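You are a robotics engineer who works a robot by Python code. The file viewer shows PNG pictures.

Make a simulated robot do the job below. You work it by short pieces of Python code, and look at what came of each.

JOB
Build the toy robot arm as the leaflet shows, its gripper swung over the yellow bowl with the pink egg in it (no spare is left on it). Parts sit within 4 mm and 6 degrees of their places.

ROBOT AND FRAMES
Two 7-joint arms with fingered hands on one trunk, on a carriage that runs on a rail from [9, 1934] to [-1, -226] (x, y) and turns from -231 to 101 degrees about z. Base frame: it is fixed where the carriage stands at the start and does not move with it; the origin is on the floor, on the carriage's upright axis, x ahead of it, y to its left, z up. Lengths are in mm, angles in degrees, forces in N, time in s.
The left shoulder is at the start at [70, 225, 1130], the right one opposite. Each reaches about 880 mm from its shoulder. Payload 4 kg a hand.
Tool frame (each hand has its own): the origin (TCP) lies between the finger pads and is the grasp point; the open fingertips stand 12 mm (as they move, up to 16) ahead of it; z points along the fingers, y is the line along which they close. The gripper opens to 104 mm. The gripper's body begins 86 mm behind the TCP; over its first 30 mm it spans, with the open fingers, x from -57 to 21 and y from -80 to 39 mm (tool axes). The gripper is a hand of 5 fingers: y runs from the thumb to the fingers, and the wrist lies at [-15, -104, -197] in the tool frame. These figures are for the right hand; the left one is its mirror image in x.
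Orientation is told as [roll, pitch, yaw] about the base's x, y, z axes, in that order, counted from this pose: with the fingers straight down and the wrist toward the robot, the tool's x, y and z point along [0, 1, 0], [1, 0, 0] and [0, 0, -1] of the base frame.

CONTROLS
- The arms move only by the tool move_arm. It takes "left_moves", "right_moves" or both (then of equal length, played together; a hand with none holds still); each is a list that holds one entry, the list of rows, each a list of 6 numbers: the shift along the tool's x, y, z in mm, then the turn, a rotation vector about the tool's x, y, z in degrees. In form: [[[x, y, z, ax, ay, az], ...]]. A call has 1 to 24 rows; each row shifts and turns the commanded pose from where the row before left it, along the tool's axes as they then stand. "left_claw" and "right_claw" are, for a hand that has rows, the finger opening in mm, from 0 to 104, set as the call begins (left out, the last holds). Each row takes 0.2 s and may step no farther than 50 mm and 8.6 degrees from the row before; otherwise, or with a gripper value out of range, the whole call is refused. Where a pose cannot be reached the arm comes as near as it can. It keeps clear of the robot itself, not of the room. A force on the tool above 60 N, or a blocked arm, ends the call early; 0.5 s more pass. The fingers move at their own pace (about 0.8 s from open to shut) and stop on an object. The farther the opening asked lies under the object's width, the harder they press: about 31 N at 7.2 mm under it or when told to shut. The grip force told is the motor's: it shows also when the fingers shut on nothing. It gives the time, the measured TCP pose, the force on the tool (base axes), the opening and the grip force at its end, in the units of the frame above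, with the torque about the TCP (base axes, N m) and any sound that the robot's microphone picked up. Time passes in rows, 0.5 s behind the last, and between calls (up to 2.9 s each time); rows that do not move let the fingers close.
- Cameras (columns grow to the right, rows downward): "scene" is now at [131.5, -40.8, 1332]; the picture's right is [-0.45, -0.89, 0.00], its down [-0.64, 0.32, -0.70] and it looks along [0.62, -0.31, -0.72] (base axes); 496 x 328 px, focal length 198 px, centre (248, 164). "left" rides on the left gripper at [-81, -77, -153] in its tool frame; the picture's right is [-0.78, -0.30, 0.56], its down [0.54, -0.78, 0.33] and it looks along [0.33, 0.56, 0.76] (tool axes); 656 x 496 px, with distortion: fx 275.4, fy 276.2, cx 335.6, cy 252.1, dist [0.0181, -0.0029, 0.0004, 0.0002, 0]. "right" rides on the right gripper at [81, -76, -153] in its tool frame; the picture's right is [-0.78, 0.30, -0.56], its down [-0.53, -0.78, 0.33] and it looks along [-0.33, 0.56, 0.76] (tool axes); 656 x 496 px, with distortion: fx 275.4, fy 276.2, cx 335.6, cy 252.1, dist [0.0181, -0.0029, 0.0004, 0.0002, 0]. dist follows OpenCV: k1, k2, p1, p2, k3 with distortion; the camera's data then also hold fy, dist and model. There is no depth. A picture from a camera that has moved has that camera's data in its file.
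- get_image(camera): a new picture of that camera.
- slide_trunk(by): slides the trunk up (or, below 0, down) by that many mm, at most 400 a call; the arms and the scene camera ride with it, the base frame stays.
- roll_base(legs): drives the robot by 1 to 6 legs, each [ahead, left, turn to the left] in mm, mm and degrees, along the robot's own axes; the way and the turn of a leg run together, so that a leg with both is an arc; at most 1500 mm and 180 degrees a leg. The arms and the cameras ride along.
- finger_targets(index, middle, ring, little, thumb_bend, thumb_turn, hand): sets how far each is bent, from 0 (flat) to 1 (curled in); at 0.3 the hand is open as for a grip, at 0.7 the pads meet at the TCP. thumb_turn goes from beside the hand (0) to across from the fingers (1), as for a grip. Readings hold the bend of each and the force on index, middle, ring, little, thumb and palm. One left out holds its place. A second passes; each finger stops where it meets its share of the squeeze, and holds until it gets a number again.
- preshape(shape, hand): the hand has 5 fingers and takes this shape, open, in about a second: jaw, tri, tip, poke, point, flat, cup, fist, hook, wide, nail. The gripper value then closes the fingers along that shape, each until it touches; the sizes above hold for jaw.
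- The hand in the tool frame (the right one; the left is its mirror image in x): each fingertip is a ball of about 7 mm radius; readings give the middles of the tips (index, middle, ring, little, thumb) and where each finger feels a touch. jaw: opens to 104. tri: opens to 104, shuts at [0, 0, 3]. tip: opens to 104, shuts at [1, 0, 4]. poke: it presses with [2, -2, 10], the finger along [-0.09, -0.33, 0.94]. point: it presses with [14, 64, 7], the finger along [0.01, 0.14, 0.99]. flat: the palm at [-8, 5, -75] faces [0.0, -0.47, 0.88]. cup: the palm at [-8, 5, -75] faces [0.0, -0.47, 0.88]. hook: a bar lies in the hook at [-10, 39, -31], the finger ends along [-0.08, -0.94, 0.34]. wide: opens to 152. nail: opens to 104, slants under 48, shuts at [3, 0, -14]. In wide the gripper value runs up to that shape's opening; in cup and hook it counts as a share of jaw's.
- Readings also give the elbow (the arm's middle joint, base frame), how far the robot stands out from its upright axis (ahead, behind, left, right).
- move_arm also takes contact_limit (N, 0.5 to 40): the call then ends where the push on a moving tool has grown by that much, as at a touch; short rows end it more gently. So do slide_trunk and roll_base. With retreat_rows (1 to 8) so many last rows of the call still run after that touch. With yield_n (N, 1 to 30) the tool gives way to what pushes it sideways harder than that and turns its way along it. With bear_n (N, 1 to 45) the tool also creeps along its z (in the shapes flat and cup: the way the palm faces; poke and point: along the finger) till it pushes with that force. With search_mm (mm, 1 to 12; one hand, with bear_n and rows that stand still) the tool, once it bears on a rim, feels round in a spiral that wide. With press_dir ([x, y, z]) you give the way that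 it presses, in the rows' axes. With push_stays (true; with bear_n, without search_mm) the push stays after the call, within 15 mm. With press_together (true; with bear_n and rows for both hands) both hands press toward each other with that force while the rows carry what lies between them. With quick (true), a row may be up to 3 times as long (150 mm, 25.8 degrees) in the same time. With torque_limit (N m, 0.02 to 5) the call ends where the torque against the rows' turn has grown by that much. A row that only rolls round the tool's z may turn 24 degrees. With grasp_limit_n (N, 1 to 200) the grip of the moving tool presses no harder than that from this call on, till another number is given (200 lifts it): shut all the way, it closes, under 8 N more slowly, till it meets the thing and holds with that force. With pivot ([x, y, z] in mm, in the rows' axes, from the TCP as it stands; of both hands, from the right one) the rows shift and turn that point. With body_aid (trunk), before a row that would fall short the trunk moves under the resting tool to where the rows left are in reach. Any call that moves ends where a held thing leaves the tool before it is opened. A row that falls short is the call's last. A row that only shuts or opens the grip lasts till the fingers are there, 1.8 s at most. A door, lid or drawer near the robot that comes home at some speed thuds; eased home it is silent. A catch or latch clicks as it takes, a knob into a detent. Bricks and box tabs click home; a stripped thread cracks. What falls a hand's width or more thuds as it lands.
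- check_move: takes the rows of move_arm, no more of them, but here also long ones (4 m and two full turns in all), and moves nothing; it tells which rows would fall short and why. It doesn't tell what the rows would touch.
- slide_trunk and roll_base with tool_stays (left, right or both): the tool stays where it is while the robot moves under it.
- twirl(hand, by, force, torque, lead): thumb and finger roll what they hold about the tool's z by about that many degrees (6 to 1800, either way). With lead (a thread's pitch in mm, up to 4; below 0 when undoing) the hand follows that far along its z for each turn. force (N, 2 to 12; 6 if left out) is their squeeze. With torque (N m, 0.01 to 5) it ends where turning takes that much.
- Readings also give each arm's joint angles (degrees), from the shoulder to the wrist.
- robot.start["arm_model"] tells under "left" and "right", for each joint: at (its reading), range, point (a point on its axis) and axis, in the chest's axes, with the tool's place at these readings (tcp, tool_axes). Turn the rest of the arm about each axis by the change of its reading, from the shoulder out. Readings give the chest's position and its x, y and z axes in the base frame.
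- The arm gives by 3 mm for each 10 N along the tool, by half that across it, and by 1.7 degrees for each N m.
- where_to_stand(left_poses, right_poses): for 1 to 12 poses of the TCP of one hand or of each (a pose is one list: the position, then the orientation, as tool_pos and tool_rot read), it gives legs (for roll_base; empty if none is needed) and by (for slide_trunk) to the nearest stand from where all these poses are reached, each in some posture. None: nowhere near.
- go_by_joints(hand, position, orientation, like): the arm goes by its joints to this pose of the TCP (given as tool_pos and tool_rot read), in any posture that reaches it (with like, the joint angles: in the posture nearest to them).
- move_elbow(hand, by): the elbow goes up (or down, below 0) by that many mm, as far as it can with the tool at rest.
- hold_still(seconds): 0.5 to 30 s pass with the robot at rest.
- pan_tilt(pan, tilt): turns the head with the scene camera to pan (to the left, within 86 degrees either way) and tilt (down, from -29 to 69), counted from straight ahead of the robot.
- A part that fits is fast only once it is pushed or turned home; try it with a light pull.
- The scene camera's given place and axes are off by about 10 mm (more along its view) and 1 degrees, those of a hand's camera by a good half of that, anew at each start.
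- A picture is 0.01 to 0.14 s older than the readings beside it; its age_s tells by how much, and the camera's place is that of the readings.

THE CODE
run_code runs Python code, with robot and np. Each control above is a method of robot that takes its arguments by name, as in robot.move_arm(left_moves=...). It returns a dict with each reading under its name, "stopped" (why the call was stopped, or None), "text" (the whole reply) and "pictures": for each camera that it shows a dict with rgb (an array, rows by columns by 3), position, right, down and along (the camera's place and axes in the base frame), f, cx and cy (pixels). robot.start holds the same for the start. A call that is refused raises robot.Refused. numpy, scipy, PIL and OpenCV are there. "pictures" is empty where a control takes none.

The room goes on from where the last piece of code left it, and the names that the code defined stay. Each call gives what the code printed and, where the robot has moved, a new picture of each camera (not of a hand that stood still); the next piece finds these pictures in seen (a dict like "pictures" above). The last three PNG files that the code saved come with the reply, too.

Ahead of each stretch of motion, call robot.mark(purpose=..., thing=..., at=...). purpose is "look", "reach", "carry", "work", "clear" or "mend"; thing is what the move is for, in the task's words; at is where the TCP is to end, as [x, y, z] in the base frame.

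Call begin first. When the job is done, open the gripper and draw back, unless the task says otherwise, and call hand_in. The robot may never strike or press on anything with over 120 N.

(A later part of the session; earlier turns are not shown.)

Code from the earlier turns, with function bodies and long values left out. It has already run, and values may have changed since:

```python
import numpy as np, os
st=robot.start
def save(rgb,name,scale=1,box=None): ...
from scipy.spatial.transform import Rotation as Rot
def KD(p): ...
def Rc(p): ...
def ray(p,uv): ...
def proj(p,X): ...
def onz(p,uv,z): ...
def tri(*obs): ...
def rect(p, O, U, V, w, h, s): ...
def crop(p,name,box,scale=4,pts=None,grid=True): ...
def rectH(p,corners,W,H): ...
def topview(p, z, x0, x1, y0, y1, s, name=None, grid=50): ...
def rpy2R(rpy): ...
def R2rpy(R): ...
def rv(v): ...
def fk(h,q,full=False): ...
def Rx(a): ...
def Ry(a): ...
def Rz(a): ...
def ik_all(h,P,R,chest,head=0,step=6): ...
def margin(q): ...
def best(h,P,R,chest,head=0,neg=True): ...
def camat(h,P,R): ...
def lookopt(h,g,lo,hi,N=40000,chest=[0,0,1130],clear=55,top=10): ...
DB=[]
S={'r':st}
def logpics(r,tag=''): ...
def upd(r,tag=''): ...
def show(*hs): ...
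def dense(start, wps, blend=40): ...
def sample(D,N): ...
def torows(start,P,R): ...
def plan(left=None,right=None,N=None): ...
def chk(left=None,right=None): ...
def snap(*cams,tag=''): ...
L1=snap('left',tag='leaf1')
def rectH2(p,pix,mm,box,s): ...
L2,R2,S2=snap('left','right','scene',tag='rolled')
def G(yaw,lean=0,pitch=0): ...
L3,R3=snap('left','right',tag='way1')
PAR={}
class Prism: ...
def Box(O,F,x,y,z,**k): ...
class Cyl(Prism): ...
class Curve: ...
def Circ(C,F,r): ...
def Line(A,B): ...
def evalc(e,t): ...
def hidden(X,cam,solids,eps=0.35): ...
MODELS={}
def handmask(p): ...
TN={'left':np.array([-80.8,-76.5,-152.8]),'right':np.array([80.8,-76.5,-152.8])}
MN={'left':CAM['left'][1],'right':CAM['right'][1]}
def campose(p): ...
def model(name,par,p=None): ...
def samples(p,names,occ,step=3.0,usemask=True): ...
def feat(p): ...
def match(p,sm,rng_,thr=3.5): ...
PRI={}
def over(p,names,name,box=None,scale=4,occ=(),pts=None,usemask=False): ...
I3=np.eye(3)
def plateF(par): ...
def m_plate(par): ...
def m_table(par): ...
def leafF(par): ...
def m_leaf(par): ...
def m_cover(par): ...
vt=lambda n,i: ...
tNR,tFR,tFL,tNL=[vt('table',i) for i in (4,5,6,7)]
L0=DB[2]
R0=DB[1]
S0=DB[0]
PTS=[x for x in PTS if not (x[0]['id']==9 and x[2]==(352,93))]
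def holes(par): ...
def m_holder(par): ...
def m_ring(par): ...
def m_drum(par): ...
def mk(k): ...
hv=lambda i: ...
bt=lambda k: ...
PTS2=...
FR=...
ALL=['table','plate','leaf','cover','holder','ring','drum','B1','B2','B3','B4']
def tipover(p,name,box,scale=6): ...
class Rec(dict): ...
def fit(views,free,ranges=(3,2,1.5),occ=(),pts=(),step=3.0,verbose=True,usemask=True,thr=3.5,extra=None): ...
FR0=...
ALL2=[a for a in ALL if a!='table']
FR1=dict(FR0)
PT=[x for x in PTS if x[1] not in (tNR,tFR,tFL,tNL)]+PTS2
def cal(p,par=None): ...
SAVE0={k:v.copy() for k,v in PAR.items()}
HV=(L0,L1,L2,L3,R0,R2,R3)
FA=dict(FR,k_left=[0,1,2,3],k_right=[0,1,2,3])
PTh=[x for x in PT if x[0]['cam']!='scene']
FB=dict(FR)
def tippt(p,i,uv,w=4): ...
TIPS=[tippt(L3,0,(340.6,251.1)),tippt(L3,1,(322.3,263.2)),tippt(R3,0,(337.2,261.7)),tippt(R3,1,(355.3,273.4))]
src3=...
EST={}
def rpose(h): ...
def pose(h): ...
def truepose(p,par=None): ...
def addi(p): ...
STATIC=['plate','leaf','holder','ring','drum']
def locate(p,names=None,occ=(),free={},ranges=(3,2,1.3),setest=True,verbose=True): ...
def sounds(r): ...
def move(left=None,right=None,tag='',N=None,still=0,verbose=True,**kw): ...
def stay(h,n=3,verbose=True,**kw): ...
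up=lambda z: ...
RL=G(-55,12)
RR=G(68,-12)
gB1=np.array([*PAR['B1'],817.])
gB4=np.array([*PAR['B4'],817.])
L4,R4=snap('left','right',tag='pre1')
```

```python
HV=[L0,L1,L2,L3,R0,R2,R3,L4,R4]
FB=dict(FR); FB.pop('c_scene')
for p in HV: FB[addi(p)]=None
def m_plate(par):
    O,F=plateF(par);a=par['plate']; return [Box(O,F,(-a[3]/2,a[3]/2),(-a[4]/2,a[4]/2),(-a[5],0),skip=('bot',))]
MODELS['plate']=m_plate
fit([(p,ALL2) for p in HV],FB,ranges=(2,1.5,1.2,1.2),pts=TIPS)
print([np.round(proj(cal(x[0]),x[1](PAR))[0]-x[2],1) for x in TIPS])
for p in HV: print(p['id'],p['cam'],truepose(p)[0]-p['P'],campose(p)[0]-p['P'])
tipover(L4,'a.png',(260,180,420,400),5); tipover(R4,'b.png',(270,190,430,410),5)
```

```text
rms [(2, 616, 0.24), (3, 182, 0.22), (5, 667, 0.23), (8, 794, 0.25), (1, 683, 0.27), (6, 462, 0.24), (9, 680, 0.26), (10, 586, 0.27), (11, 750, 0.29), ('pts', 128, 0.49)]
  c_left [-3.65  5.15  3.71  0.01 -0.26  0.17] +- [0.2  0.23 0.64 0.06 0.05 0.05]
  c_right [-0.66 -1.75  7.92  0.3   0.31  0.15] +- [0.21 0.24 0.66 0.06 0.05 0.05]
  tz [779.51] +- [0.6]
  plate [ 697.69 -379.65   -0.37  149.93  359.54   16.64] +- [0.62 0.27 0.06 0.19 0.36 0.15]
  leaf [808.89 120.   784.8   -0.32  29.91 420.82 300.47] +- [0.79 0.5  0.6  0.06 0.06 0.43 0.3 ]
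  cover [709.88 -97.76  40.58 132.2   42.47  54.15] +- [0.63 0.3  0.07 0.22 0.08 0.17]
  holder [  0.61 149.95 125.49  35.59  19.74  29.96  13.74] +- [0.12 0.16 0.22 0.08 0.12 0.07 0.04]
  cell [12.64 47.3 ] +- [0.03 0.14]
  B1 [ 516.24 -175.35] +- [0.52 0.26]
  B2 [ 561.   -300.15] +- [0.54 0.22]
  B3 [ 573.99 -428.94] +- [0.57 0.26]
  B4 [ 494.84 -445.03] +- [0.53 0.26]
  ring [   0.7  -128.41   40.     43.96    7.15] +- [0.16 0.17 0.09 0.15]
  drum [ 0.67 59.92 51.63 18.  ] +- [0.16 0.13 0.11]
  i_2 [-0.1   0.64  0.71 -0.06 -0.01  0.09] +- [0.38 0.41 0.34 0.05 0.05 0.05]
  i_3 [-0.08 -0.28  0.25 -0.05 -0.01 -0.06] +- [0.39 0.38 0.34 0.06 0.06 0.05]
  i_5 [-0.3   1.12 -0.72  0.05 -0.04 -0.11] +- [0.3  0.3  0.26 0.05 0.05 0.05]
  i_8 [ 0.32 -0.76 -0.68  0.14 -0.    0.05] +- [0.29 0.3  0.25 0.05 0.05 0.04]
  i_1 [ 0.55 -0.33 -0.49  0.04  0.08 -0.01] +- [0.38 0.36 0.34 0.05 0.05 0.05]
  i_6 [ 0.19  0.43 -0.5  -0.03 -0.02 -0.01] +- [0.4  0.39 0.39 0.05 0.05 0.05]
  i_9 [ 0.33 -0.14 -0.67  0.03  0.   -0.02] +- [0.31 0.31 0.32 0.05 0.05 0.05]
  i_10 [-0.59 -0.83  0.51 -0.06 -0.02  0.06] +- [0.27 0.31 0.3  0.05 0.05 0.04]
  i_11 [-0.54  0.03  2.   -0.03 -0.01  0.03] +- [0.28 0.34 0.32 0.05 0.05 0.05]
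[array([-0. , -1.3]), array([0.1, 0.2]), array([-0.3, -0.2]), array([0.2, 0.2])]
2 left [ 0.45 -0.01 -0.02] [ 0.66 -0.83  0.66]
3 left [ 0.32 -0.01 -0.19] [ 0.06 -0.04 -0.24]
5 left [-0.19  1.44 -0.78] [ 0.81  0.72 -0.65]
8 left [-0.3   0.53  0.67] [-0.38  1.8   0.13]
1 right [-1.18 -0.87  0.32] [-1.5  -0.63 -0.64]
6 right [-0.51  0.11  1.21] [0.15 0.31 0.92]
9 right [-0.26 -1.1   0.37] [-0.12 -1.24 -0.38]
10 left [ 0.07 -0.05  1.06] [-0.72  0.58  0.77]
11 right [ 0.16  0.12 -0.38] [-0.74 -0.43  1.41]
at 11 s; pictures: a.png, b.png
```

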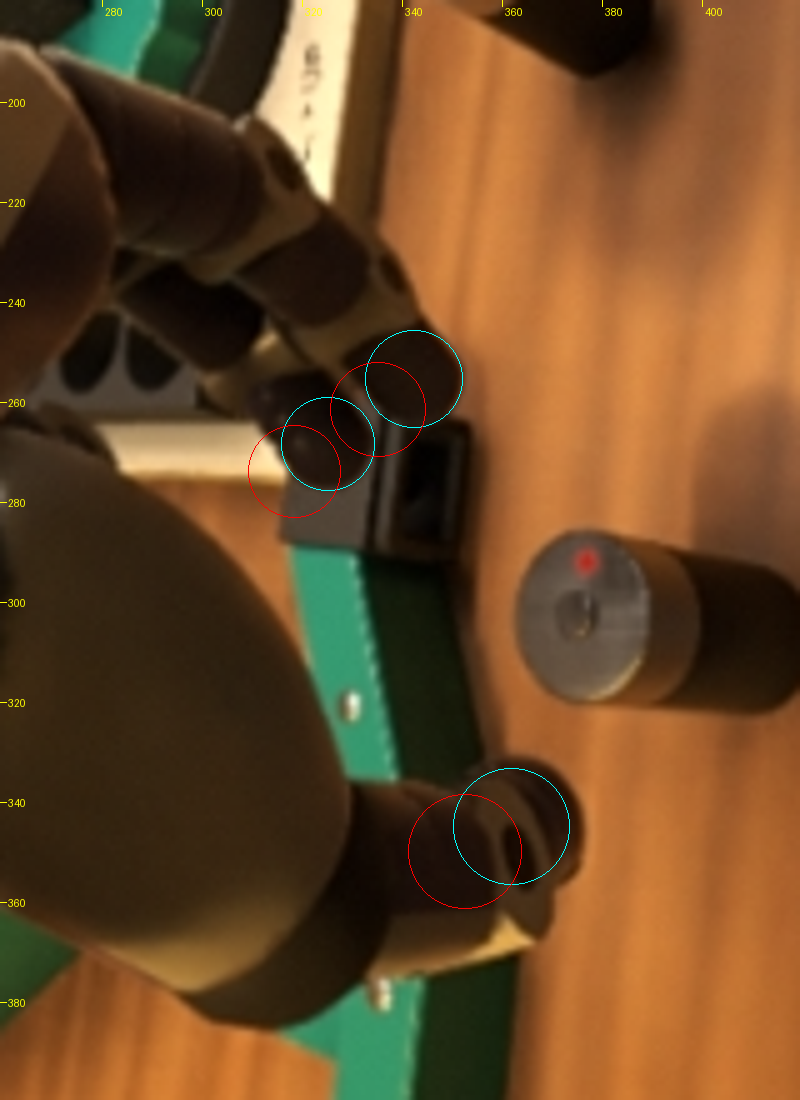

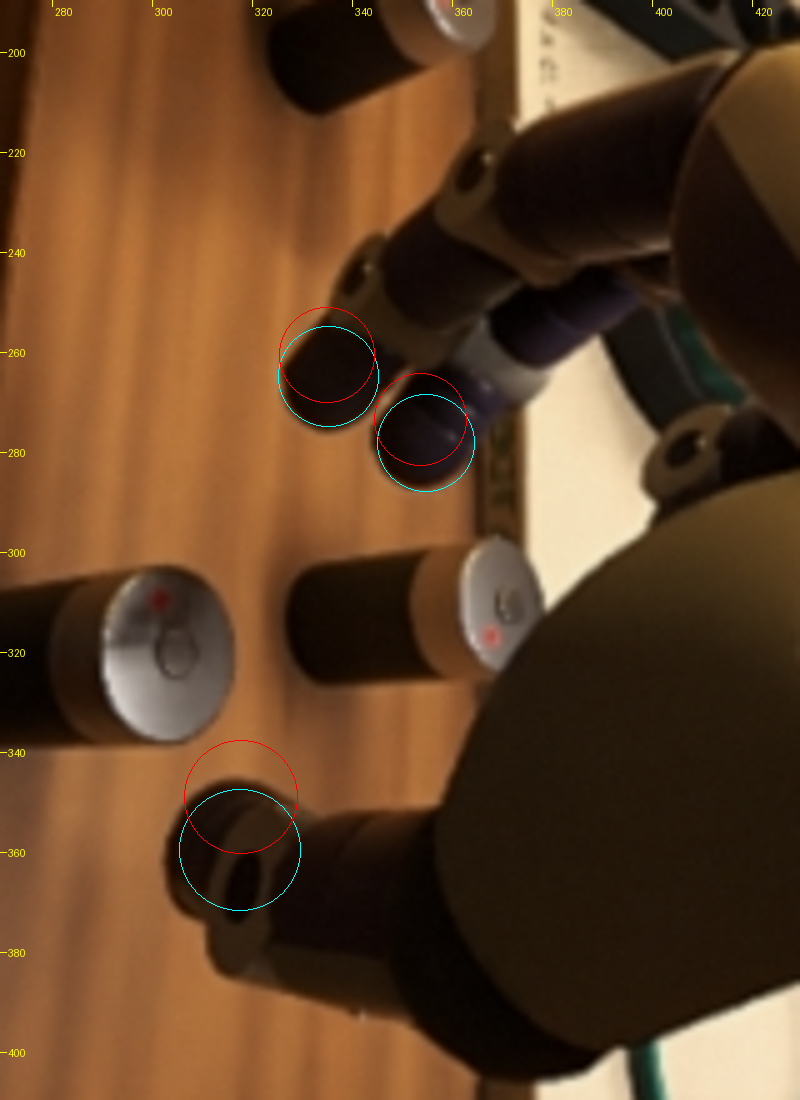

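```python
src4=r'''
CMD={}
def startpose(h,w):
    P,R=pose(h)
    if CMD.get(h) is None: return P,R
    d=np.linalg.norm(np.array(w[-1][0])-P)+3*np.degrees(Rot.from_matrix(R.T@w[-1][1]).magnitude()); k=np.exp(-(d/160)**2)
    Pc,Rcm=CMD[h]
    return Pc+(P-Pc)*k, Rcm@Rot.from_rotvec(Rot.from_matrix(Rcm.T@R).as_rotvec()*k).as_matrix()
def plan(left=None,right=None,N=None):
    W={h:w for h,w in (('left',left),('right',right)) if w}; SP={h:startpose(h,w) for h,w in W.items()}
    D={h:dense(SP[h],w) for h,w in W.items()}
    T=max(d[2][-1] for d in D.values())
    if N is None: N=int(np.ceil(T)) if T<=3 else int(np.ceil(T+0.9))
    N=max(N,1)
    return {h:torows(SP[h],*sample(d,N)) for h,d in D.items()}
def applyrows(PR,rows):
    P,R=PR
    for w in rows: P=P+R@np.array(w[:3]); R=R@rv(w[3:])
    return P,R
def move(left=None,right=None,tag='',N=None,still=0,verbose=True,**kw):
    rows=plan(left,right,N)
    for h in rows: rows[h]+= [[0]*6]*still
    n=len(next(iter(rows.values()))); k=int(np.ceil(n/24)); m=int(np.ceil(n/k))
    for a in range(0,n,m):
        r=robot.move_arm(**{h+'_moves':[v[a:a+m]] for h,v in rows.items()},**kw); upd(r,tag)
        if sounds(r): print('  >>',sounds(r))
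        if r['stopped']: break
    for h,w in (('left',left),('right',right)):
        if not w: continue
        tgt=(np.array(w[-1][0],float),w[-1][1]); P,R=rpose(h)
        da=np.degrees(Rot.from_matrix(R.T@tgt[1]).magnitude())
        clean=not r['stopped'] and not kw.get('bear_n') and not kw.get('yield_n')
        CMD[h]=applyrows(CMD[h],rows[h]) if clean and CMD.get(h) is not None else (tgt if clean else None)
        if CMD[h] is not None and np.linalg.norm(CMD[h][0]-P)>8: CMD[h]=None
        good=clean and np.linalg.norm(P-tgt[0])<2.5 and da<1
        EST[h]=((tgt[0]*0.6+P*0.4),tgt[1]) if good else None
        if not good and verbose: print('  (off target by',P-tgt[0],round(da,1),')')
    if verbose: show(*rows.keys())
    return r
def stay(h,n=3,verbose=True,**kw):
    hs=[h] if isinstance(h,str) else h
    r=robot.move_arm(**{x+'_moves':[[[0]*6]*n] for x in hs},**kw); upd(r)
    if r['stopped'] or kw.get('bear_n'):
        for x in hs: EST[x]=None; CMD[x]=None
    if sounds(r): print('  >>',sounds(r))
    if verbose:
        show(*hs)
        for x in hs: print('   tips',np.round(np.array(r[x+'_fingertips'])[[0,1,4]],1).tolist())
    return r
def at(X,R,g=(0,0,3.5)): return np.array(X,float)-R@np.array(g,float)
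'''
open('lib4.py','w').write(src4); exec(src4)
EST['left']=truepose(L4); EST['right']=truepose(R4)
CMD['left']=(np.array([516,-176.7,862.8]),RL); CMD['right']=(np.array([492.6,-442.9,863.9]),RR)
gB1=at([*PAR['B1'],814.],RL); gB4=at([*PAR['B4'],814.],RR)
r=move(left=[(gB1+up(22),RL,20),(gB1,RL,14)],right=[(gB4+up(22),RR,20),(gB4,RR,14)])
r=stay(('left','right'),1,left_claw=0,right_claw=0,grasp_limit_n=14)
L5,R5=snap('left','right',tag='grip1')
```

```text
t 11.8 stopped: None chest [-0.5, -222.6, 1130.8] [-3.4, -225.7, -0.0]
left [517.1, -175.5, 815.7] [11.8, 0.2, -55.0] F [0.3, 0.8, 0.0] M [0.01, 0.01, -0.01] w 47.6 gf 0.0 tri ff [0.1, 0.1, 0.0, 0.1, 0.0, 0.0] 
   q [62.7, 37.6, -78.7, 112.7, 45.4, -61.0, 18.9] el [318.5, 192.4, 1006.9]
right [494.9, -445.3, 817.6] [-11.9, 0.1, 67.9] F [0.0, -0.3, 0.1] M [-0.01, -0.01, 0.0] w 46.1 gf 0.0 tri ff [0.1, 0.1, 0.0, 0.1, 0.0, 0.0] 
   q [-59.9, 128.3, 27.7, 114.6, 97.7, -10.2, -24.9] el [267.4, -707.9, 1224.4]
  >> ['left_mean force: [0.02, 0.02, 0.24]', 'left_touch: [[-6.4, 11.7, 3.9], [6.1, 10.1, 3.3], -, -, [-0.4, -13.0, 2.3]]', 'right_mean force: [0.09, 0.07, 0.05]', 'right_touch: [[6.2, 12.7, 4.3], [-6.4, 10.8, 3.3], -, -, [0.8, -11.7, 3.4]]']
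t 14.0 stopped: None chest [-0.7, -222.6, 1130.8] [-3.4, -225.7, -0.0]
left [516.8, -175.8, 816.1] [11.8, 0.2, -55.0] F [0.2, -0.3, 0.0] M [-0.02, 0.01, -0.01] w 20.6 gf 10.5 tri ff [4.4, 4.1, 0.0, 0.0, 7.6, 0.0] 
   q [62.7, 37.6, -78.7, 112.7, 45.4, -61.0, 18.9] el [323.4, 192.9, 1004.8]
right [494.8, -445.5, 818.0] [-12.0, 0.0, 67.9] F [0.0, 0.6, 0.8] M [-0.01, 0.02, 0.05] w 19.1 gf 9.0 tri ff [4.4, 4.7, 0.0, 0.1, 8.9, 0.0] 
   q [-59.9, 128.2, 27.7, 114.6, 97.6, -10.2, -24.9] el [263.6, -713.1, 1224.1]
   tips [[-9.5, 15.9, 3.9], [9.0, 14.9, 3.8], [-0.4, -19.7, 2.1]]
   tips [[8.8, 16.7, 3.7], [-9.4, 15.6, 3.5], [0.4, -17.4, 3.4]]
at 14 s; pictures: scene, right, left
```

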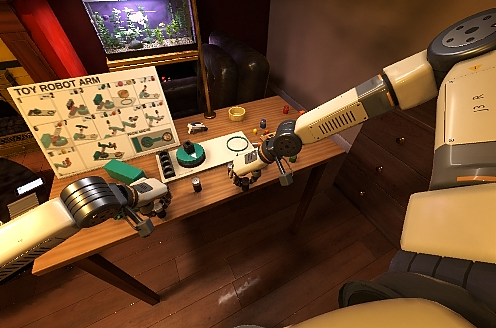

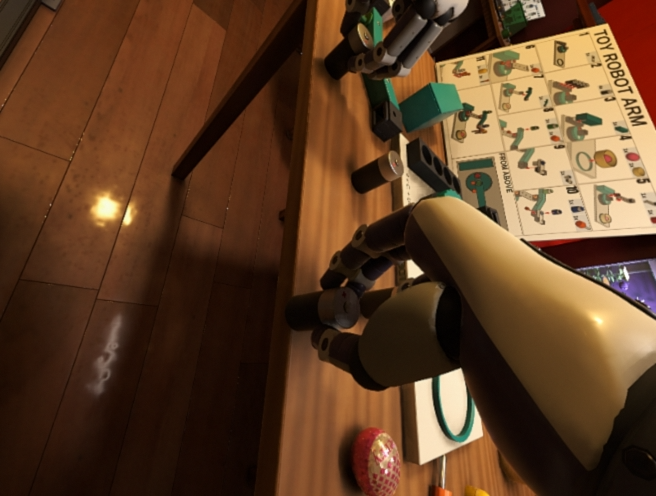

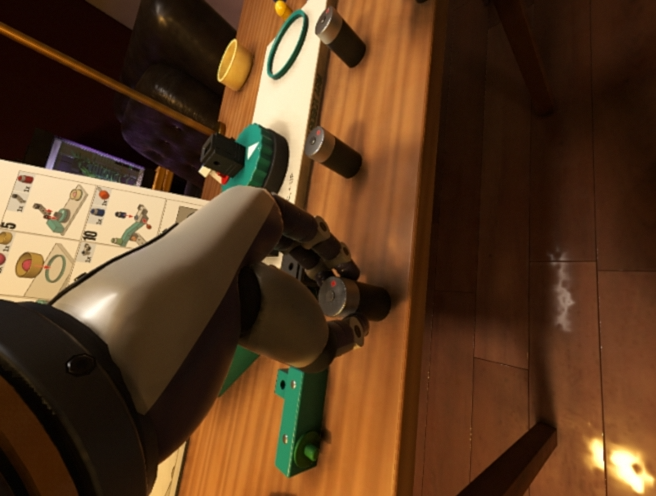

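```python
src5=r'''
HELD={}
def heldF(h,par):
    t,Rr,_=HELD[h]; e=par['held_'+h]; piv=np.array([0,0,3.5])
    D=rv(e[3:]); return piv+e[:3]+D@(t-piv),D@Rr
def mk_held(h):
    def f(par,p):
        P,R=truepose(p,par) if p['cam']==h else p['other'][h]
        t,Rr=heldF(h,par); return HELD[h][2](P+R@t,R@Rr,par)
    return f
MODELS['held_left']=mk_held('left'); MODELS['held_right']=mk_held('right')
def grab(h,O,F,shape,sig=(1,1,0.6,2,2,2)):
    P,R=pose(h); HELD[h]=(R.T@(np.array(O)-P),R.T@F,shape); PAR['held_'+h]=np.zeros(6); PRI['held_'+h]=(np.zeros(6),np.array(sig,float))
def heldpose(h):
    P,R=pose(h); t,Rr=heldF(h,PAR); return P+R@t,R@Rr
def toolfor(h,O,F):
    t,Rr=heldF(h,PAR); R=F@Rr.T; return np.array(O,float)-R@t,R
def upright(F,axis=2,to=(0,0,1)):
    a=F[:,axis]; c=np.cross(a,to); s=np.linalg.norm(c)
    return F if s<1e-9 else Rot.from_rotvec(c/s*np.arctan2(s,a@to)).as_matrix()@F
'''
open('lib5.py','w').write(src5); exec(src5)
sh_cell=lambda O,F,par:[Cyl(O,F,par['cell'][0],0,par['cell'][1])]
locate(L5,STATIC+['B2','B3','cover'],verbose=False); locate(R5,STATIC+['B2','cover'],verbose=False)
tz=PAR['tz'][0]
grab('left',[*PAR['B1'],tz],I3,sh_cell); grab('right',[*PAR['B4'],tz],I3,sh_cell)
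fit([(L5,['held_left'])],{'held_left':None},ranges=(2,1.3)); fit([(R5,['held_right'])],{'held_right':None},ranges=(2,1.3))
H=holes(PAR)
PL,RLt=toolfor('left',H[0]+up(9),I3)
P0=pose('left')[0];P1=pose('right')[0]
robot.mark(purpose='carry',thing='cell',at=(PL-up(29)).tolist())
r=move(left=[(P0+up(70),RLt,30),(PL+up(22),RLt,40,25),(PL,RLt,15)],right=[(P1+up(75),RR,30),(np.array([600,-400,905.]),G(68,-12),30)])
L6=snap('left',tag='hole1'); R6=snap('right',tag='wait')
locate(L6,STATIC+['B2','B3','held_left'],free={'held_left':None})
O,F=heldpose('left'); print('cell bottom',O,'axis',F[:,2]*57.3,'hole',H[0])
over(L6,['holder','held_left','plate'],'a.png',(290,220,450,390),7)
```

```text
rms [(12, 27, 0.09)]
  held_left [-0.04 -0.12 -0.02  0.03  0.36  0.  ] +- [0.39 0.52 0.66 0.95 0.72 2.34]
rms [(13, 29, 0.2)]
  held_right [ 0.47  0.14 -0.21  0.8   0.66 -0.2 ] +- [0.51 0.57 0.65 1.06 1.11 2.33]
  >> ['left_touch: [[-5.9, 11.8, 4.3], [6.1, 9.8, 3.0], -, -, [-0.8, -12.9, 1.2]]', 'right_touch: [[6.8, 12.9, 4.8], [-5.4, 11.5, 3.2], -, -, [0.2, -12.4, 3.4]]']
  (off target by [-0.6  -1.67 -2.11] 0.5 )
t 16.1 stopped: None chest [-0.1, -222.6, 1130.6] [-3.4, -225.7, -0.0]
left [654.1, -231.8, 859.8] [11.1, 0.4, -55.0] F [-0.2, 0.4, -0.3] M [0.0, 0.03, -0.01] w 20.5 gf 13.7 tri ff [6.1, 5.4, 0.0, 0.1, 10.9, 0.0] 
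   q [72.9, 19.3, -76.1, 78.5, 60.9, -58.0, 0.8] el [384.1, 96.6, 1039.4]
right [600.2, -400.1, 905.7] [-11.9, 0.1, 67.9] F [0.1, 0.3, -0.9] M [0.0, 0.02, 0.0] w 19.4 gf 14.1 tri ff [5.2, 6.1, 0.0, 0.0, 11.9, 0.0] 
   q [-64.8, 136.6, 48.7, 96.2, 120.5, -28.5, -39.3] el [308.4, -672.5, 1226.0]
rms [(14, 512, 0.36)]
  i_14 [-0.39 -0.6   1.63 -0.04 -0.05  0.01] +- [0.14 0.12 0.09 0.03 0.03 0.02]
  held_left [ 0.11  0.17 -0.01 -1.29  2.75 -0.27] +- [0.47 0.57 0.67 1.02 0.9  2.34]
  tool [ 654.73 -231.41  861.2 ] [ 11.19   0.36 -54.95] | minus est [0.63 0.39 1.4 ] | minus reading [0.63 0.39 1.4 ]
cell bottom [ 656.   -230.66  824.19] axis [-2.35 -0.33 57.25] hole [ 654.34 -229.42  815.88]
at 16 s; pictures: scene, right, left, a.png
```

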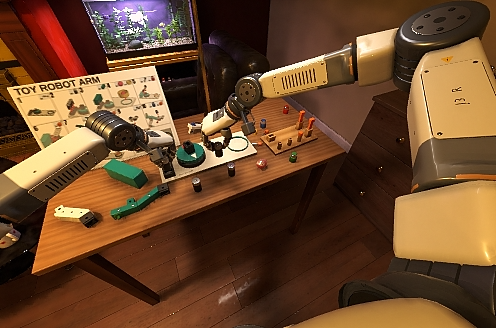

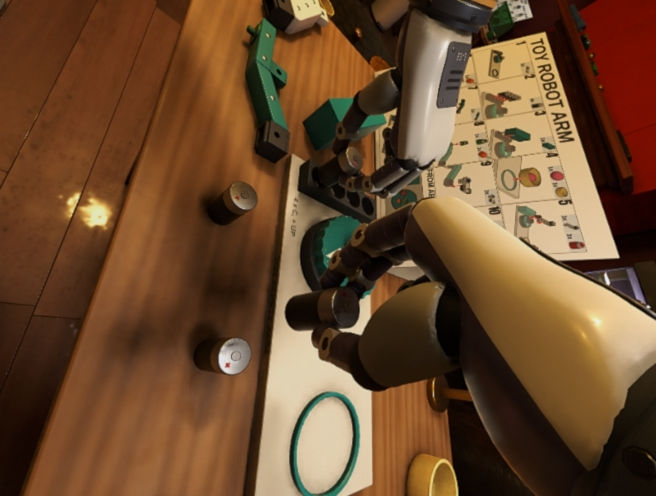

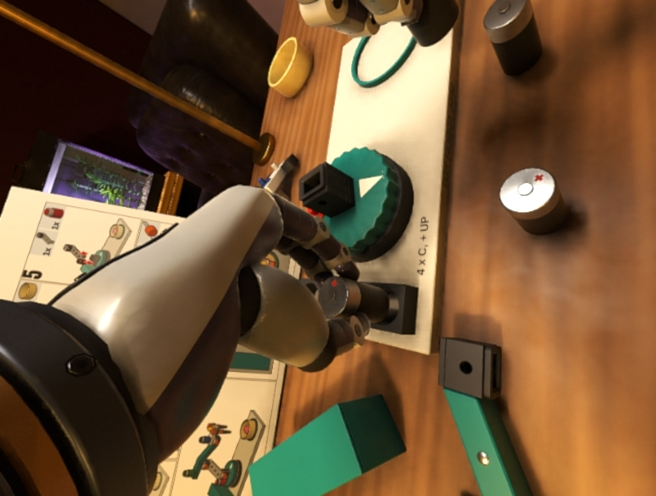

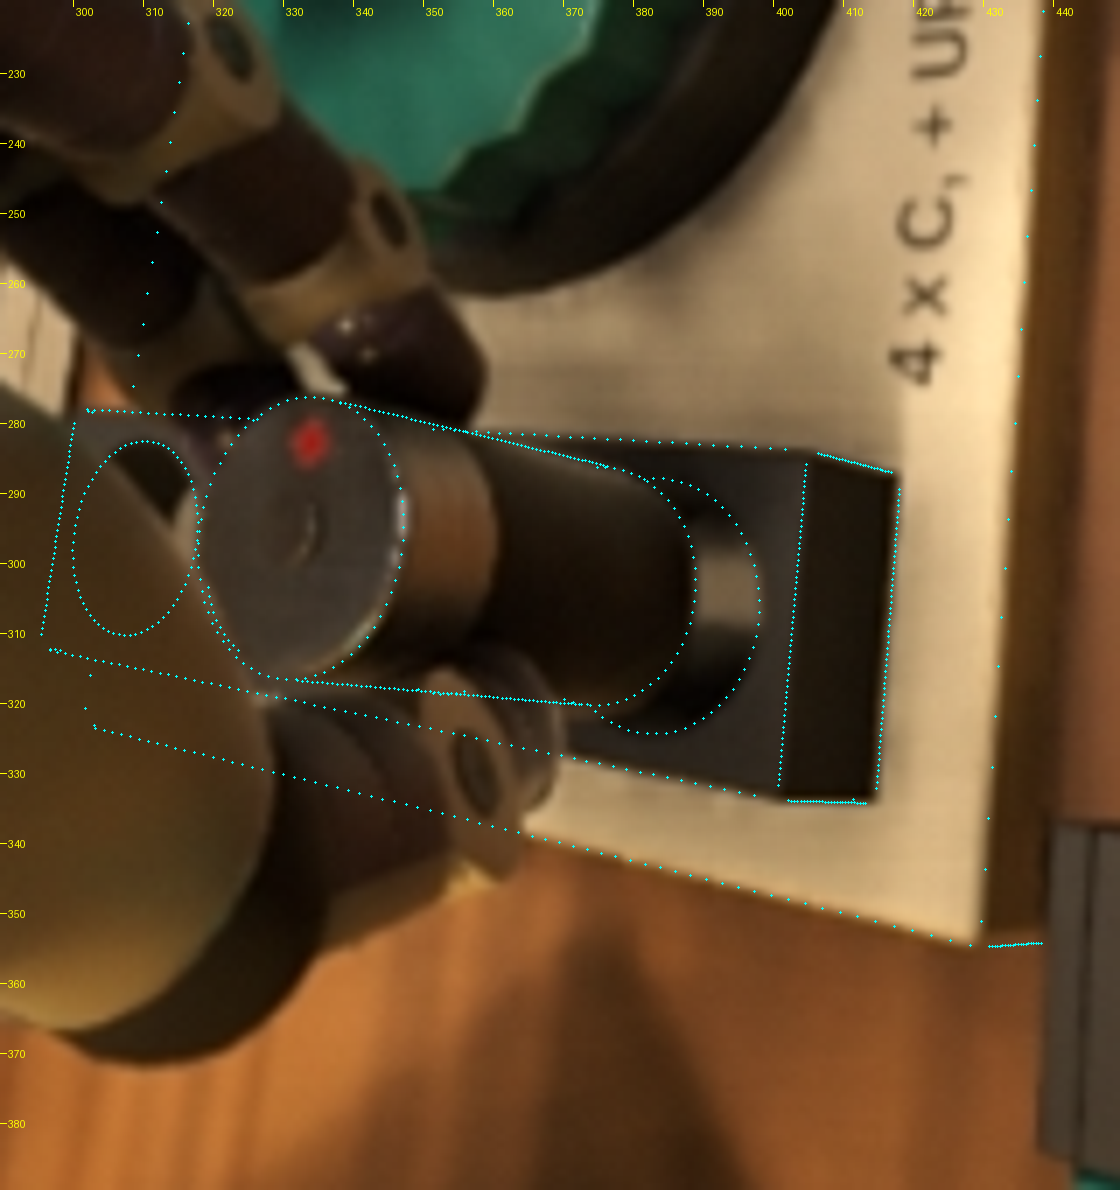

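```python
fit([(L6,['held_left'])],{'held_left':None},ranges=(1.5,1.2),usemask=False)
O,F=heldpose('left'); print('cell bottom',O,'axis',F[:,2]*57.3,'hole',H[0])
Fu=upright(F); Fm=Rot.from_matrix([F,Fu]).mean([0.3,0.7]).as_matrix()
a=toolfor('left',H[0]+up(3),Fm); b=toolfor('left',H[0]+up(-22),Fm)
r=move(left=[(*a,5,0),(*b,5)],contact_limit=5)
print(heldpose('left')[0])
```

```text
rms [(14, 64, 0.25)]
  held_left [-0.24  0.25 -0.24 -1.21  3.46 -0.31] +- [0.23 0.27 0.52 0.51 0.3  2.34]
cell bottom [ 656.05 -230.69  824.35] axis [-2.89 -0.79 57.22] hole [ 654.34 -229.42  815.88]
  >> ['left_touch: [[-6.8, 12.1, 3.4], [6.8, 11.5, 3.6], -, -, [-1.6, -12.9, 3.1]]', 'right_touch: [[7.0, 13.4, 4.1], [-6.6, 11.2, 3.3], -, -, [0.8, -11.3, 2.9]]']
  (off target by [0.08 2.49 1.64] 0.5 )
t 17.9 stopped: None chest [-1.9, -222.8, 1130.1] [-3.4, -225.7, -0.0]
left [654.4, -227.3, 832.4] [9.6, 0.7, -55.1] F [-0.9, -0.1, 2.8] M [-0.05, -0.04, 0.0] w 18.9 gf 14.3 tri ff [6.1, 5.4, 0.0, 0.0, 11.7, 0.0] 
   q [70.5, 19.0, -76.2, 76.0, 61.5, -55.8, -1.2] el [381.7, 95.0, 1026.3]
[ 654.76 -226.99  795.53]
at 18 s; pictures: scene, left
```

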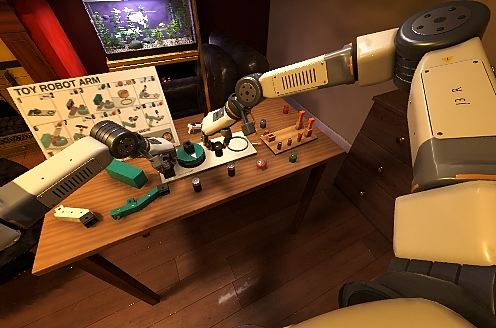

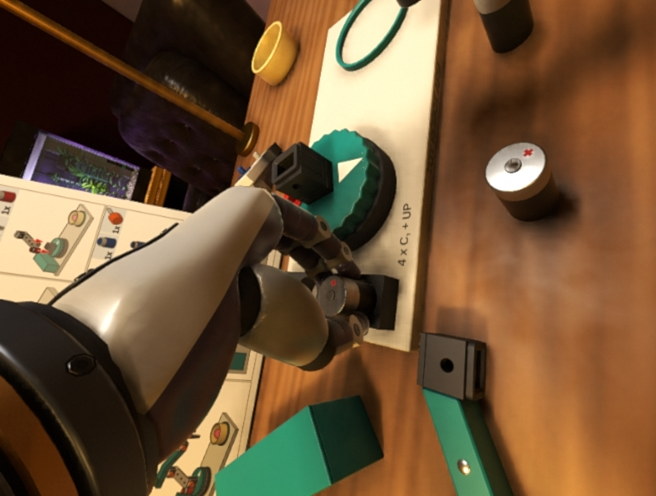

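```python
L7=snap('left',tag='in1')
locate(L7,STATIC+['B2','cover'],occ=['held_left'])
fit([(L7,['held_left'])],{'held_left':None},ranges=(2,1.5,1.2),usemask=False,occ=['holder'])
O,F=heldpose('left'); print('cell bottom',O,'axis',F[:,2]*57.3,'hole',H[0]); print(CMD['left'][0],b[0])
P,R=pose('left')
r=move(left=[(P-up(2.5),R,2)],contact_limit=8,still=2)
print(robot.check_move(right_moves=[plan(right=[(np.array([685,-229,885.]),G(68,-12))])['right']])['text'])
```

```text
rms [(16, 592, 0.34)]
  i_16 [-0.01 -0.07  0.59  0.02  0.09  0.01] +- [0.14 0.1  0.06 0.02 0.04 0.01]
  tool [ 654.67 -228.54  834.22] [  9.63   0.74 -55.  ] | minus est [ 0.27 -1.24  1.82] | minus reading [ 0.27 -1.24  1.82]
rms [(16, 49, 0.24)]
  held_left [-0.26  0.86 -0.24 -1.45  0.57 -0.38] +- [0.36 0.39 0.56 0.77 0.67 2.33]
cell bottom [ 654.05 -229.79  797.36] axis [ 0.83  1.67 57.27] hole [ 654.34 -229.42  815.88]
[ 654.23 -228.78  832.  ] [ 654.32 -229.79  830.76]
  >> ['left_mean force: [-1.13, 0.8, 6.13]', 'left_touch: [[-5.9, 10.5, 4.5], [6.7, 9.7, 3.1], -, -, [-0.6, -12.8, 3.1]]', 'right_mean force: [0.0, 0.11, -1.19]', 'right_touch: [[6.9, 13.7, 4.2], [-5.5, 10.7, 3.7], -, -, [1.1, -11.5, 2.5]]']
t 18.9 stopped: None chest [-2.3, -222.6, 1130.0] [-3.4, -225.7, -0.0]
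left [654.0, -228.5, 833.6] [9.7, 0.6, -55.1] F [-0.7, -0.1, 6.3] M [-0.01, -0.06, -0.01] w 19.0 gf 13.6 tri ff [6.0, 5.7, 0.0, 0.1, 13.1, 0.1] 
   q [70.3, 19.0, -76.2, 76.0, 61.3, -55.7, -1.1] el [381.8, 90.7, 1023.7]
right hand would fall short: row 3, 4, 5, 6 (row 3: joint 1, 2 at its end (1 is at the shoulder); short by 39.0 mm and 0.0 degrees; another posture of the arm reaches the last pose; with body_aid the robot looks for a place from which the rows are in reach)
right fingertips at the last pose, as now bent (base frame): [[683.0, -209.0, 880.0], [698.0, -218.0, 882.0], [693.0, -235.0, 954.0], [702.0, -241.0, 962.0], [679.0, -243.0, 882.0]]
at 19 s; pictures: scene
```

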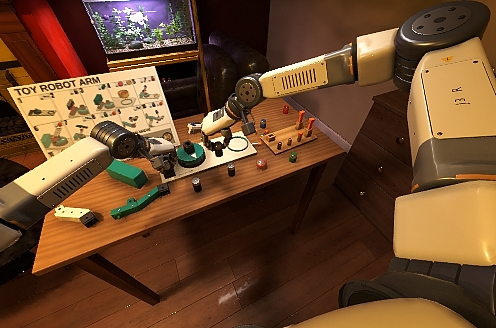

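```python
ch=np.array([0,-223,1130.])
def qnear(h,P,R,q0,chest=None,head=None,w=(1,1,1,1,1,1,1)):
    chest=np.array(S['r']['chest position']) if chest is None else chest; head=S['r']['robot x, y, heading'][2] if head is None else head
    qs,el,L=ik_all(h,P,R,chest,head,step=3)
    if not len(qs): return None
    i=np.argmin((((qs-q0)*w)**2).sum(1)); return qs[i]
def jpath(h,qa,qb,n=8):
    for t in np.linspace(0,1,n+1):
        P,Q,pts,_=fk(h,qa+(qb-qa)*t,True); print('   ',np.round(P+ch),np.round(R2rpy(Q)),'elbow',np.round(pts[3]+ch))
q0=np.array(S['r']['right_joint angles'])
for Pa,Pb in (([600,-400,985],[640,-380,985]),([500,-560,1000],[600,-430,1000])):
    qa=qnear('right',Pa,RR,q0); qb=qnear('right',Pb,RR,np.array([60,45,-60,100,60,-60,0]))
    print(qa,qb); jpath('right',qa,qb)
```

```text
[-57.31 135.51  51.86  95.6  124.37 -37.66 -38.83] [ 72.12  37.27 -52.66  85.58  80.5  -76.37 -31.42]
    [ 602. -400.  985.] [-12.   0.  68.] elbow [ 290. -675. 1257.]
    [ 606. -562. 1033.] [-19.   2.  53.] elbow [ 211. -726. 1268.]
    [ 571. -686. 1046.] [-19.  -0.  41.] elbow [ 141. -762. 1240.]
    [ 533. -752. 1015.] [-15.  -3.  32.] elbow [  98. -783. 1182.]
    [ 522. -754.  962.] [-8. -5. 30.] elbow [  93. -787. 1111.]
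    [ 545. -698.  918.] [-2. -7. 33.] elbow [ 127. -774. 1048.]
    [ 586. -603.  906.] [ 1. -8. 42.] elbow [ 191. -744. 1012.]
    [ 623. -490.  932.] [-3. -6. 55.] elbow [ 269. -698. 1014.]
    [ 642. -380.  985.] [-12.   0.  68.] elbow [ 340. -641. 1055.]
[-44.46 103.41  49.14 107.15 119.07 -56.54 -50.56] [ 70.72  47.35 -50.41  94.29  85.96 -77.69 -31.42]
    [ 502. -560. 1000.] [-12.   0.  68.] elbow [ 145. -775. 1188.]
    [ 494. -619.  999.] [-12.  -1.  59.] elbow [ 109. -785. 1165.]
    [ 487. -653.  986.] [-10.  -3.  53.] elbow [  89. -788. 1130.]
    [ 489. -660.  966.] [-7. -5. 49.] elbow [  89. -786. 1089.]
    [ 503. -640.  947.] [-5. -8. 49.] elbow [ 109. -777. 1051.]
    [ 527. -599.  939.] [-3. -9. 51.] elbow [ 147. -762. 1024.]
    [ 556. -545.  945.] [-3. -8. 56.] elbow [ 197. -742. 1015.]
    [ 582. -486.  967.] [-6. -6. 62.] elbow [ 252. -717. 1028.]
    [ 602. -430. 1000.] [-12.   0.  68.] elbow [ 302. -688. 1062.]
at 19 s; pictures: none, as the robot has not moved
```

```python
robot.mark(purpose='clear',thing='cell',at=(pose('left')[0]+up(40)).tolist())
r=stay('left',1,left_claw=42,verbose=False)
P,R=pose('left'); RL=G(-70,12); gB2=at([*PAR['B2'],814.],RL)
robot.mark(purpose='reach',thing='cell',at=gB2.tolist())
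P1=pose('right')[0]
r=move(left=[(P+up(50),R,25,20),(gB2+up(62),RL,40,30),(gB2+up(30),RL,20)],right=[(np.array([505,-565,1005.]),RR)])
L8=snap('left',tag='pre2'); PAR['C1']=np.zeros(2)
def mkC(i): return lambda par:[Cyl(holes(par)[i]+np.array([*par['C%d'%(i+1)],-par['holder'][4]]),I3,par['cell'][0],0,par['cell'][1])]
for i in range(4): PAR['C%d'%(i+1)]=np.zeros(2); MODELS['C%d'%(i+1)]=mkC(i)
locate(L8,STATIC+['B2','B3','cover','C1'])
```

```text
>> ['left_mean force: [-0.16, -0.12, 0.25]', 'right_mean force: [-0.15, 0.09, -0.62]', 'right_touch: [[6.6, 12.8, 3.7], [-5.3, 11.3, 2.9], -, -, [-0.1, -12.3, 1.6]]']
  >> ['right_touch: [[5.7, 13.1, 4.6], [-6.5, 11.6, 3.0], -, -, [0.1, -12.4, 2.1]]']
  (off target by [-0.42  1.   -3.12] 0.2 )
t 23.5 stopped: None chest [-0.4, -221.9, 1130.6] [-3.4, -225.7, -0.0]
left [559.9, -299.4, 844.3] [11.9, 0.1, -69.8] F [-0.4, -0.2, 0.1] M [-0.01, -0.01, 0.05] w 42.7 gf 0.1 tri ff [0.1, 0.0, 0.0, 0.1, 0.1, 0.0] 
   q [69.8, 17.6, -79.0, 91.7, 58.6, -58.2, 0.5] el [382.8, 86.2, 1019.3]
right [504.0, -565.6, 1005.1] [-12.0, 0.0, 68.0] F [-0.6, -0.2, -0.8] M [-0.03, -0.01, -0.01] w 19.9 gf 14.1 tri ff [6.2, 7.9, 0.0, 0.0, 12.9, 0.0] 
   q [-39.5, 104.8, 43.6, 105.9, 121.8, -56.1, -52.5] el [141.0, -771.9, 1197.9]
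rms [(17, 566, 0.31)]
  i_17 [-0.41  0.14 -0.76 -0.08 -0.09  0.07] +- [0.17 0.14 0.11 0.03 0.03 0.02]
  tool [ 560.33 -299.72  845.31] [ 11.96   0.08 -69.89] | minus est [ 0.43 -0.32  1.01] | minus reading [ 0.43 -0.32  1.01]
at 24 s; pictures: scene, right, left
```

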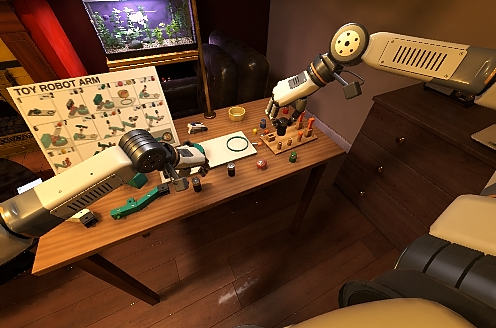

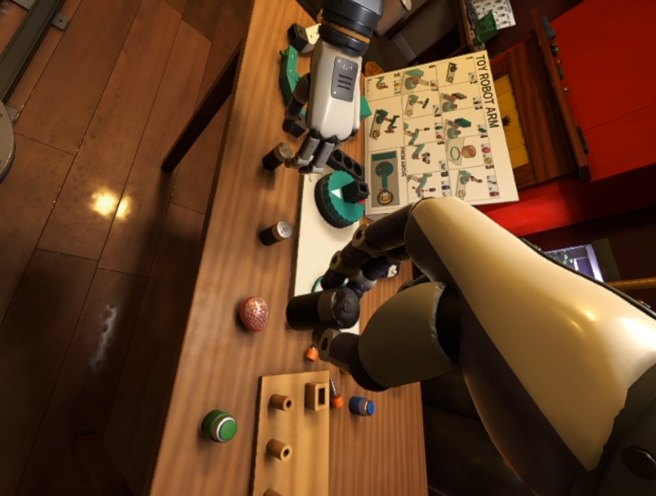

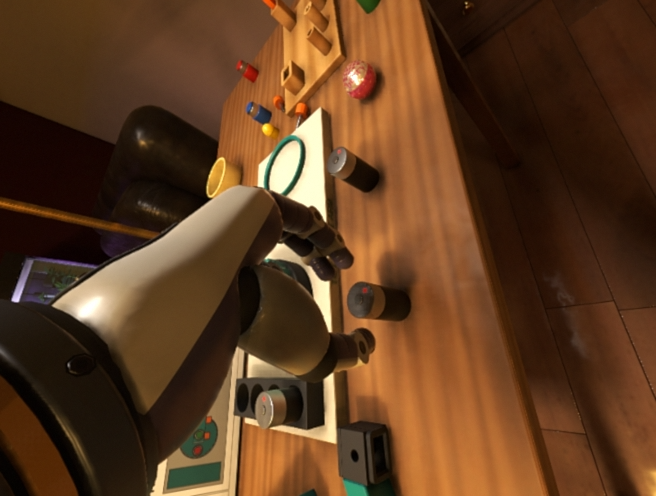

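```python
R8=snap('right',tag='high'); locate(R8,['plate','leaf','ring','drum','B3'],verbose=False)
def pick_cell(h,k,R):
    g=at([*PAR[k],814.],R)
    move(**{h:[(g+up(14),R,14),(g,R,12)]},verbose=False)
    r=stay(h,1,verbose=False,grasp_limit_n=14,**{h+'_claw':0}); show(h)
    p=snap(h,tag='grip'+k); locate(p,STATIC,verbose=False,occ=[k])
    grab(h,[*PAR[k],PAR['tz'][0]],I3,sh_cell); fit([(p,['held_'+h])],{'held_'+h:None},ranges=(2,1.3),usemask=False)
    return p
def above_hole(h,i,via=()):
    P,R=toolfor(h,H[i]+up(8)+np.array([0.7,0,0]),I3); P0=pose(h)[0]
    robot.mark(purpose='carry',thing='cell',at=(P-up(28)).tolist())
    move(**{h:[(np.array([P0[0],P0[1],900]),R,32,30),*via,(np.array([P[0]+2,P[1],900]),R,36,12),(P,R,14)]},still=1)
    return check_hole(h,i)
def check_hole(h,i):
    p=snap(h,tag='hole%d'%i); locate(p,STATIC+['C%d'%(j+1) for j in range(i)],occ=['held_'+h])
    fit([(p,['held_'+h])],{'held_'+h:None},ranges=(2,1.3),usemask=False,occ=['C%d'%(j+1) for j in range(i)])
    O,F=heldpose(h); print('cell bottom-hole',O-H[i],'axis',F[:,2]*57.3)
    over(p,['holder','held_'+h,'plate']+['C%d'%(j+1) for j in range(i)],'a.png',(290,220,450,390) if h=='left' else (230,230,390,400),6); return p
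L9=pick_cell('left','B2',RL); L10=above_hole('left',1)
```

```text
>> ['right_touch: [[5.7, 12.8, 4.7], [-6.8, 11.0, 2.9], -, -, [0.9, -12.4, 3.1]]']
  >> ['left_mean force: [0.01, 0.11, 0.19]', 'left_touch: [[-5.9, 11.0, 4.2], [7.2, 10.7, 4.0], -, -, [-0.1, -12.6, 2.9]]', 'right_mean force: [0.07, -0.2, -0.52]', 'right_touch: [[5.6, 12.6, 4.4], [-6.0, 11.0, 2.9], -, -, [-0.1, -12.1, 3.2]]']
t 26.2 stopped: None chest [-0.4, -221.8, 1130.6] [-3.4, -225.7, -0.0]
left [559.6, -299.7, 818.2] [11.9, 0.1, -69.8] F [0.6, 0.1, 0.7] M [0.01, 0.0, -0.01] w 17.9 gf 10.0 tri ff [3.2, 4.8, 0.0, 0.0, 8.3, 0.0] 
   q [67.3, 17.4, -80.1, 90.4, 56.4, -55.9, 0.1] el [374.0, 88.7, 1006.2]
rms [(19, 78, 0.3)]
  held_left [ 0.3  -0.84  0.08  0.28 -0.23  0.01] +- [0.23 0.25 0.49 0.56 0.31 2.33]
  >> ['left_touch: [[-5.5, 12.0, 4.0], [7.0, 10.5, 4.4], -, -, [0.3, -11.9, 2.6]]', 'right_touch: [[6.1, 12.0, 3.7], [-6.0, 10.8, 2.8], -, -, [-1.1, -11.4, 2.4]]']
t 28.7 stopped: None chest [-0.8, -222.9, 1130.8] [-3.4, -225.7, -0.0]
left [683.2, -229.5, 861.2] [11.9, 0.1, -69.8] F [1.0, 0.0, -0.8] M [0.01, 0.01, -0.01] w 18.2 gf 13.7 tri ff [5.0, 8.3, 0.1, 0.1, 13.7, 0.1] 
   q [72.7, 16.1, -71.8, 65.9, 75.5, -56.7, -29.2] el [387.6, 79.9, 1039.0]
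rms [(20, 502, 0.4)]
  i_20 [ 0.06 -0.74  0.57  0.03 -0.05  0.  ] +- [0.21 0.15 0.14 0.03 0.04 0.02]
  tool [ 682.69 -229.81  862.55] [ 11.91   0.04 -69.98] | minus est [-0.65  0.1   0.21] | minus reading [-0.51 -0.31  1.35]
rms [(20, 66, 0.38)]
  held_left [ 0.36 -0.7  -0.58  1.21 -0.82  0.22] +- [0.3  0.29 0.51 0.63 0.51 2.33]
cell bottom-hole [-0.78  0.74  8.09] axis [ 1.13 -0.83 57.28]
at 29 s; pictures: scene, left, a.png
```

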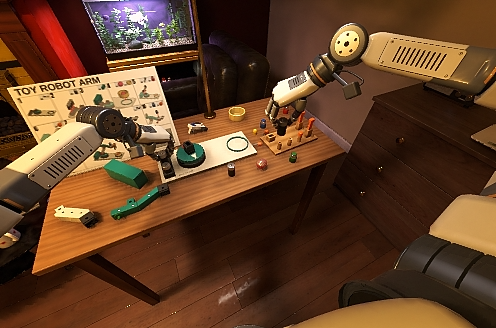

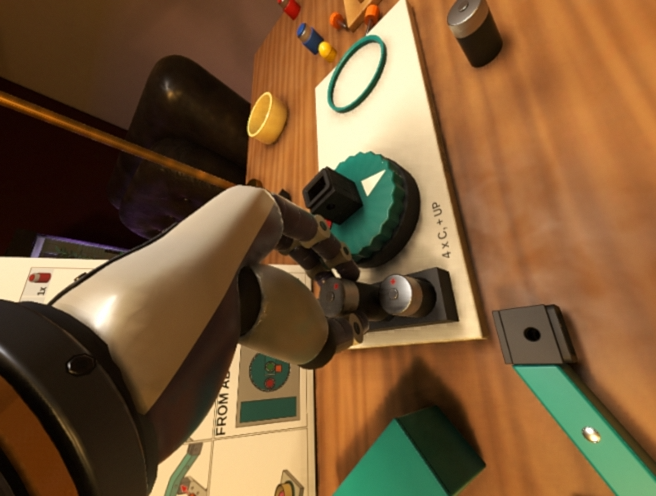

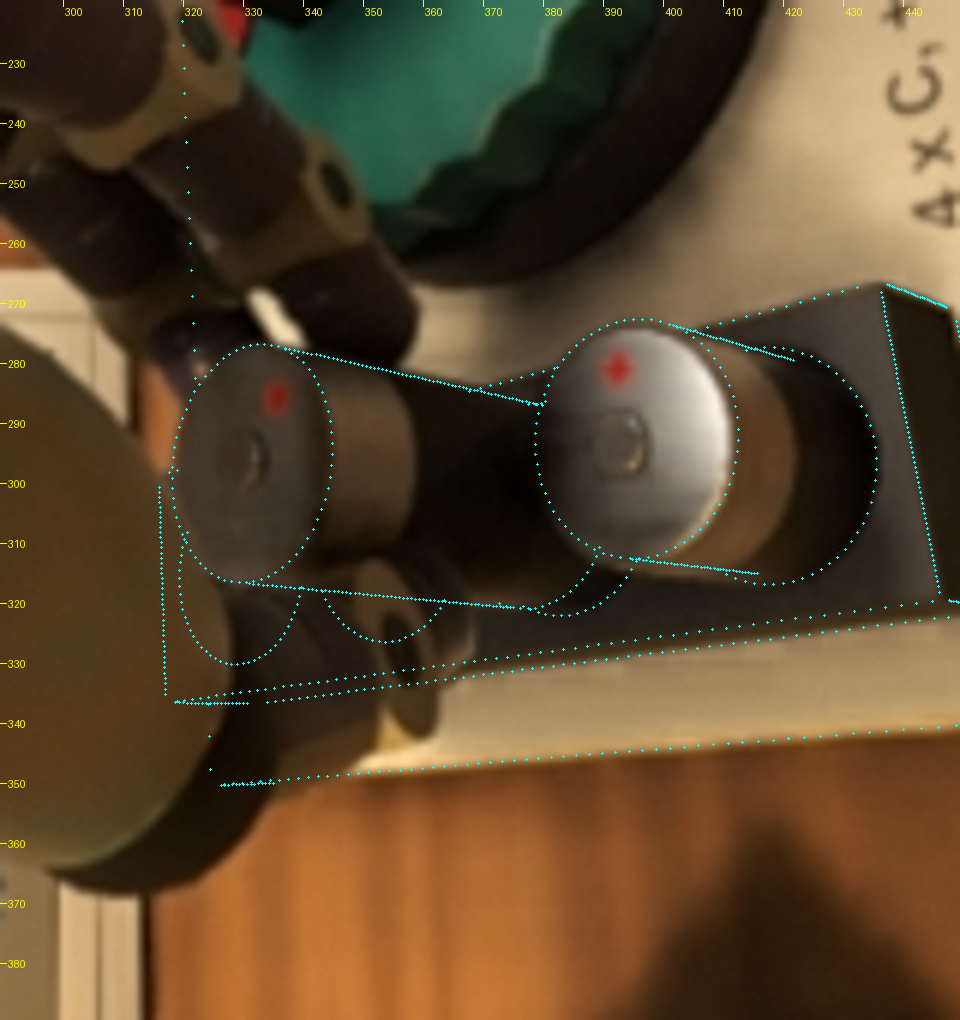

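```python
def sounds(r): return [l for l in r['text'].split('\n') if l.split(':')[0] not in st and l.strip() and 'joints allow' not in l and '_touch' not in l and '_mean force' not in l]
def insert_cell(h,i):
    O,F=heldpose(h); Fm=Rot.from_matrix([F,upright(F)]).mean([0.5,0.5]).as_matrix()
    a=toolfor(h,H[i]+up(3),Fm); b=toolfor(h,H[i]+up(-23),Fm)
    r=move(**{h:[(*a,5,0),(*b,5)]},contact_limit=5); print('bottom',heldpose(h)[0]-H[i]); return r
r=insert_cell('left',1)
```

```text
>> ["stopped in row 8 (left hand): the force on the tool changed by as much as was asked; the commanded pose now lies on the row's line, as far along as the tool got"]
  (off target by [-0.59 -0.23  1.95] 0.2 )
t 31.1 stopped: stopped in row 8 (left hand): the force on the tool changed by as much as was asked; the commanded pose now lies on the row's line, as far along as the tool got chest [-1.0, -222.9, 1130.8] [-3.4, -225.7, -0.0]
left [682.5, -230.5, 833.4] [12.5, -0.6, -69.9] F [-0.5, 0.0, 0.4] M [-0.02, 0.02, 0.02] w 18.6 gf 14.0 tri ff [5.1, 8.8, 0.1, 0.0, 13.9, 0.0] 
   q [69.9, 15.8, -72.0, 65.1, 73.9, -53.5, -30.3] el [383.6, 75.8, 1020.5]
bottom [ -0.45  -0.22 -21.05]
at 31 s; pictures: scene, left
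```

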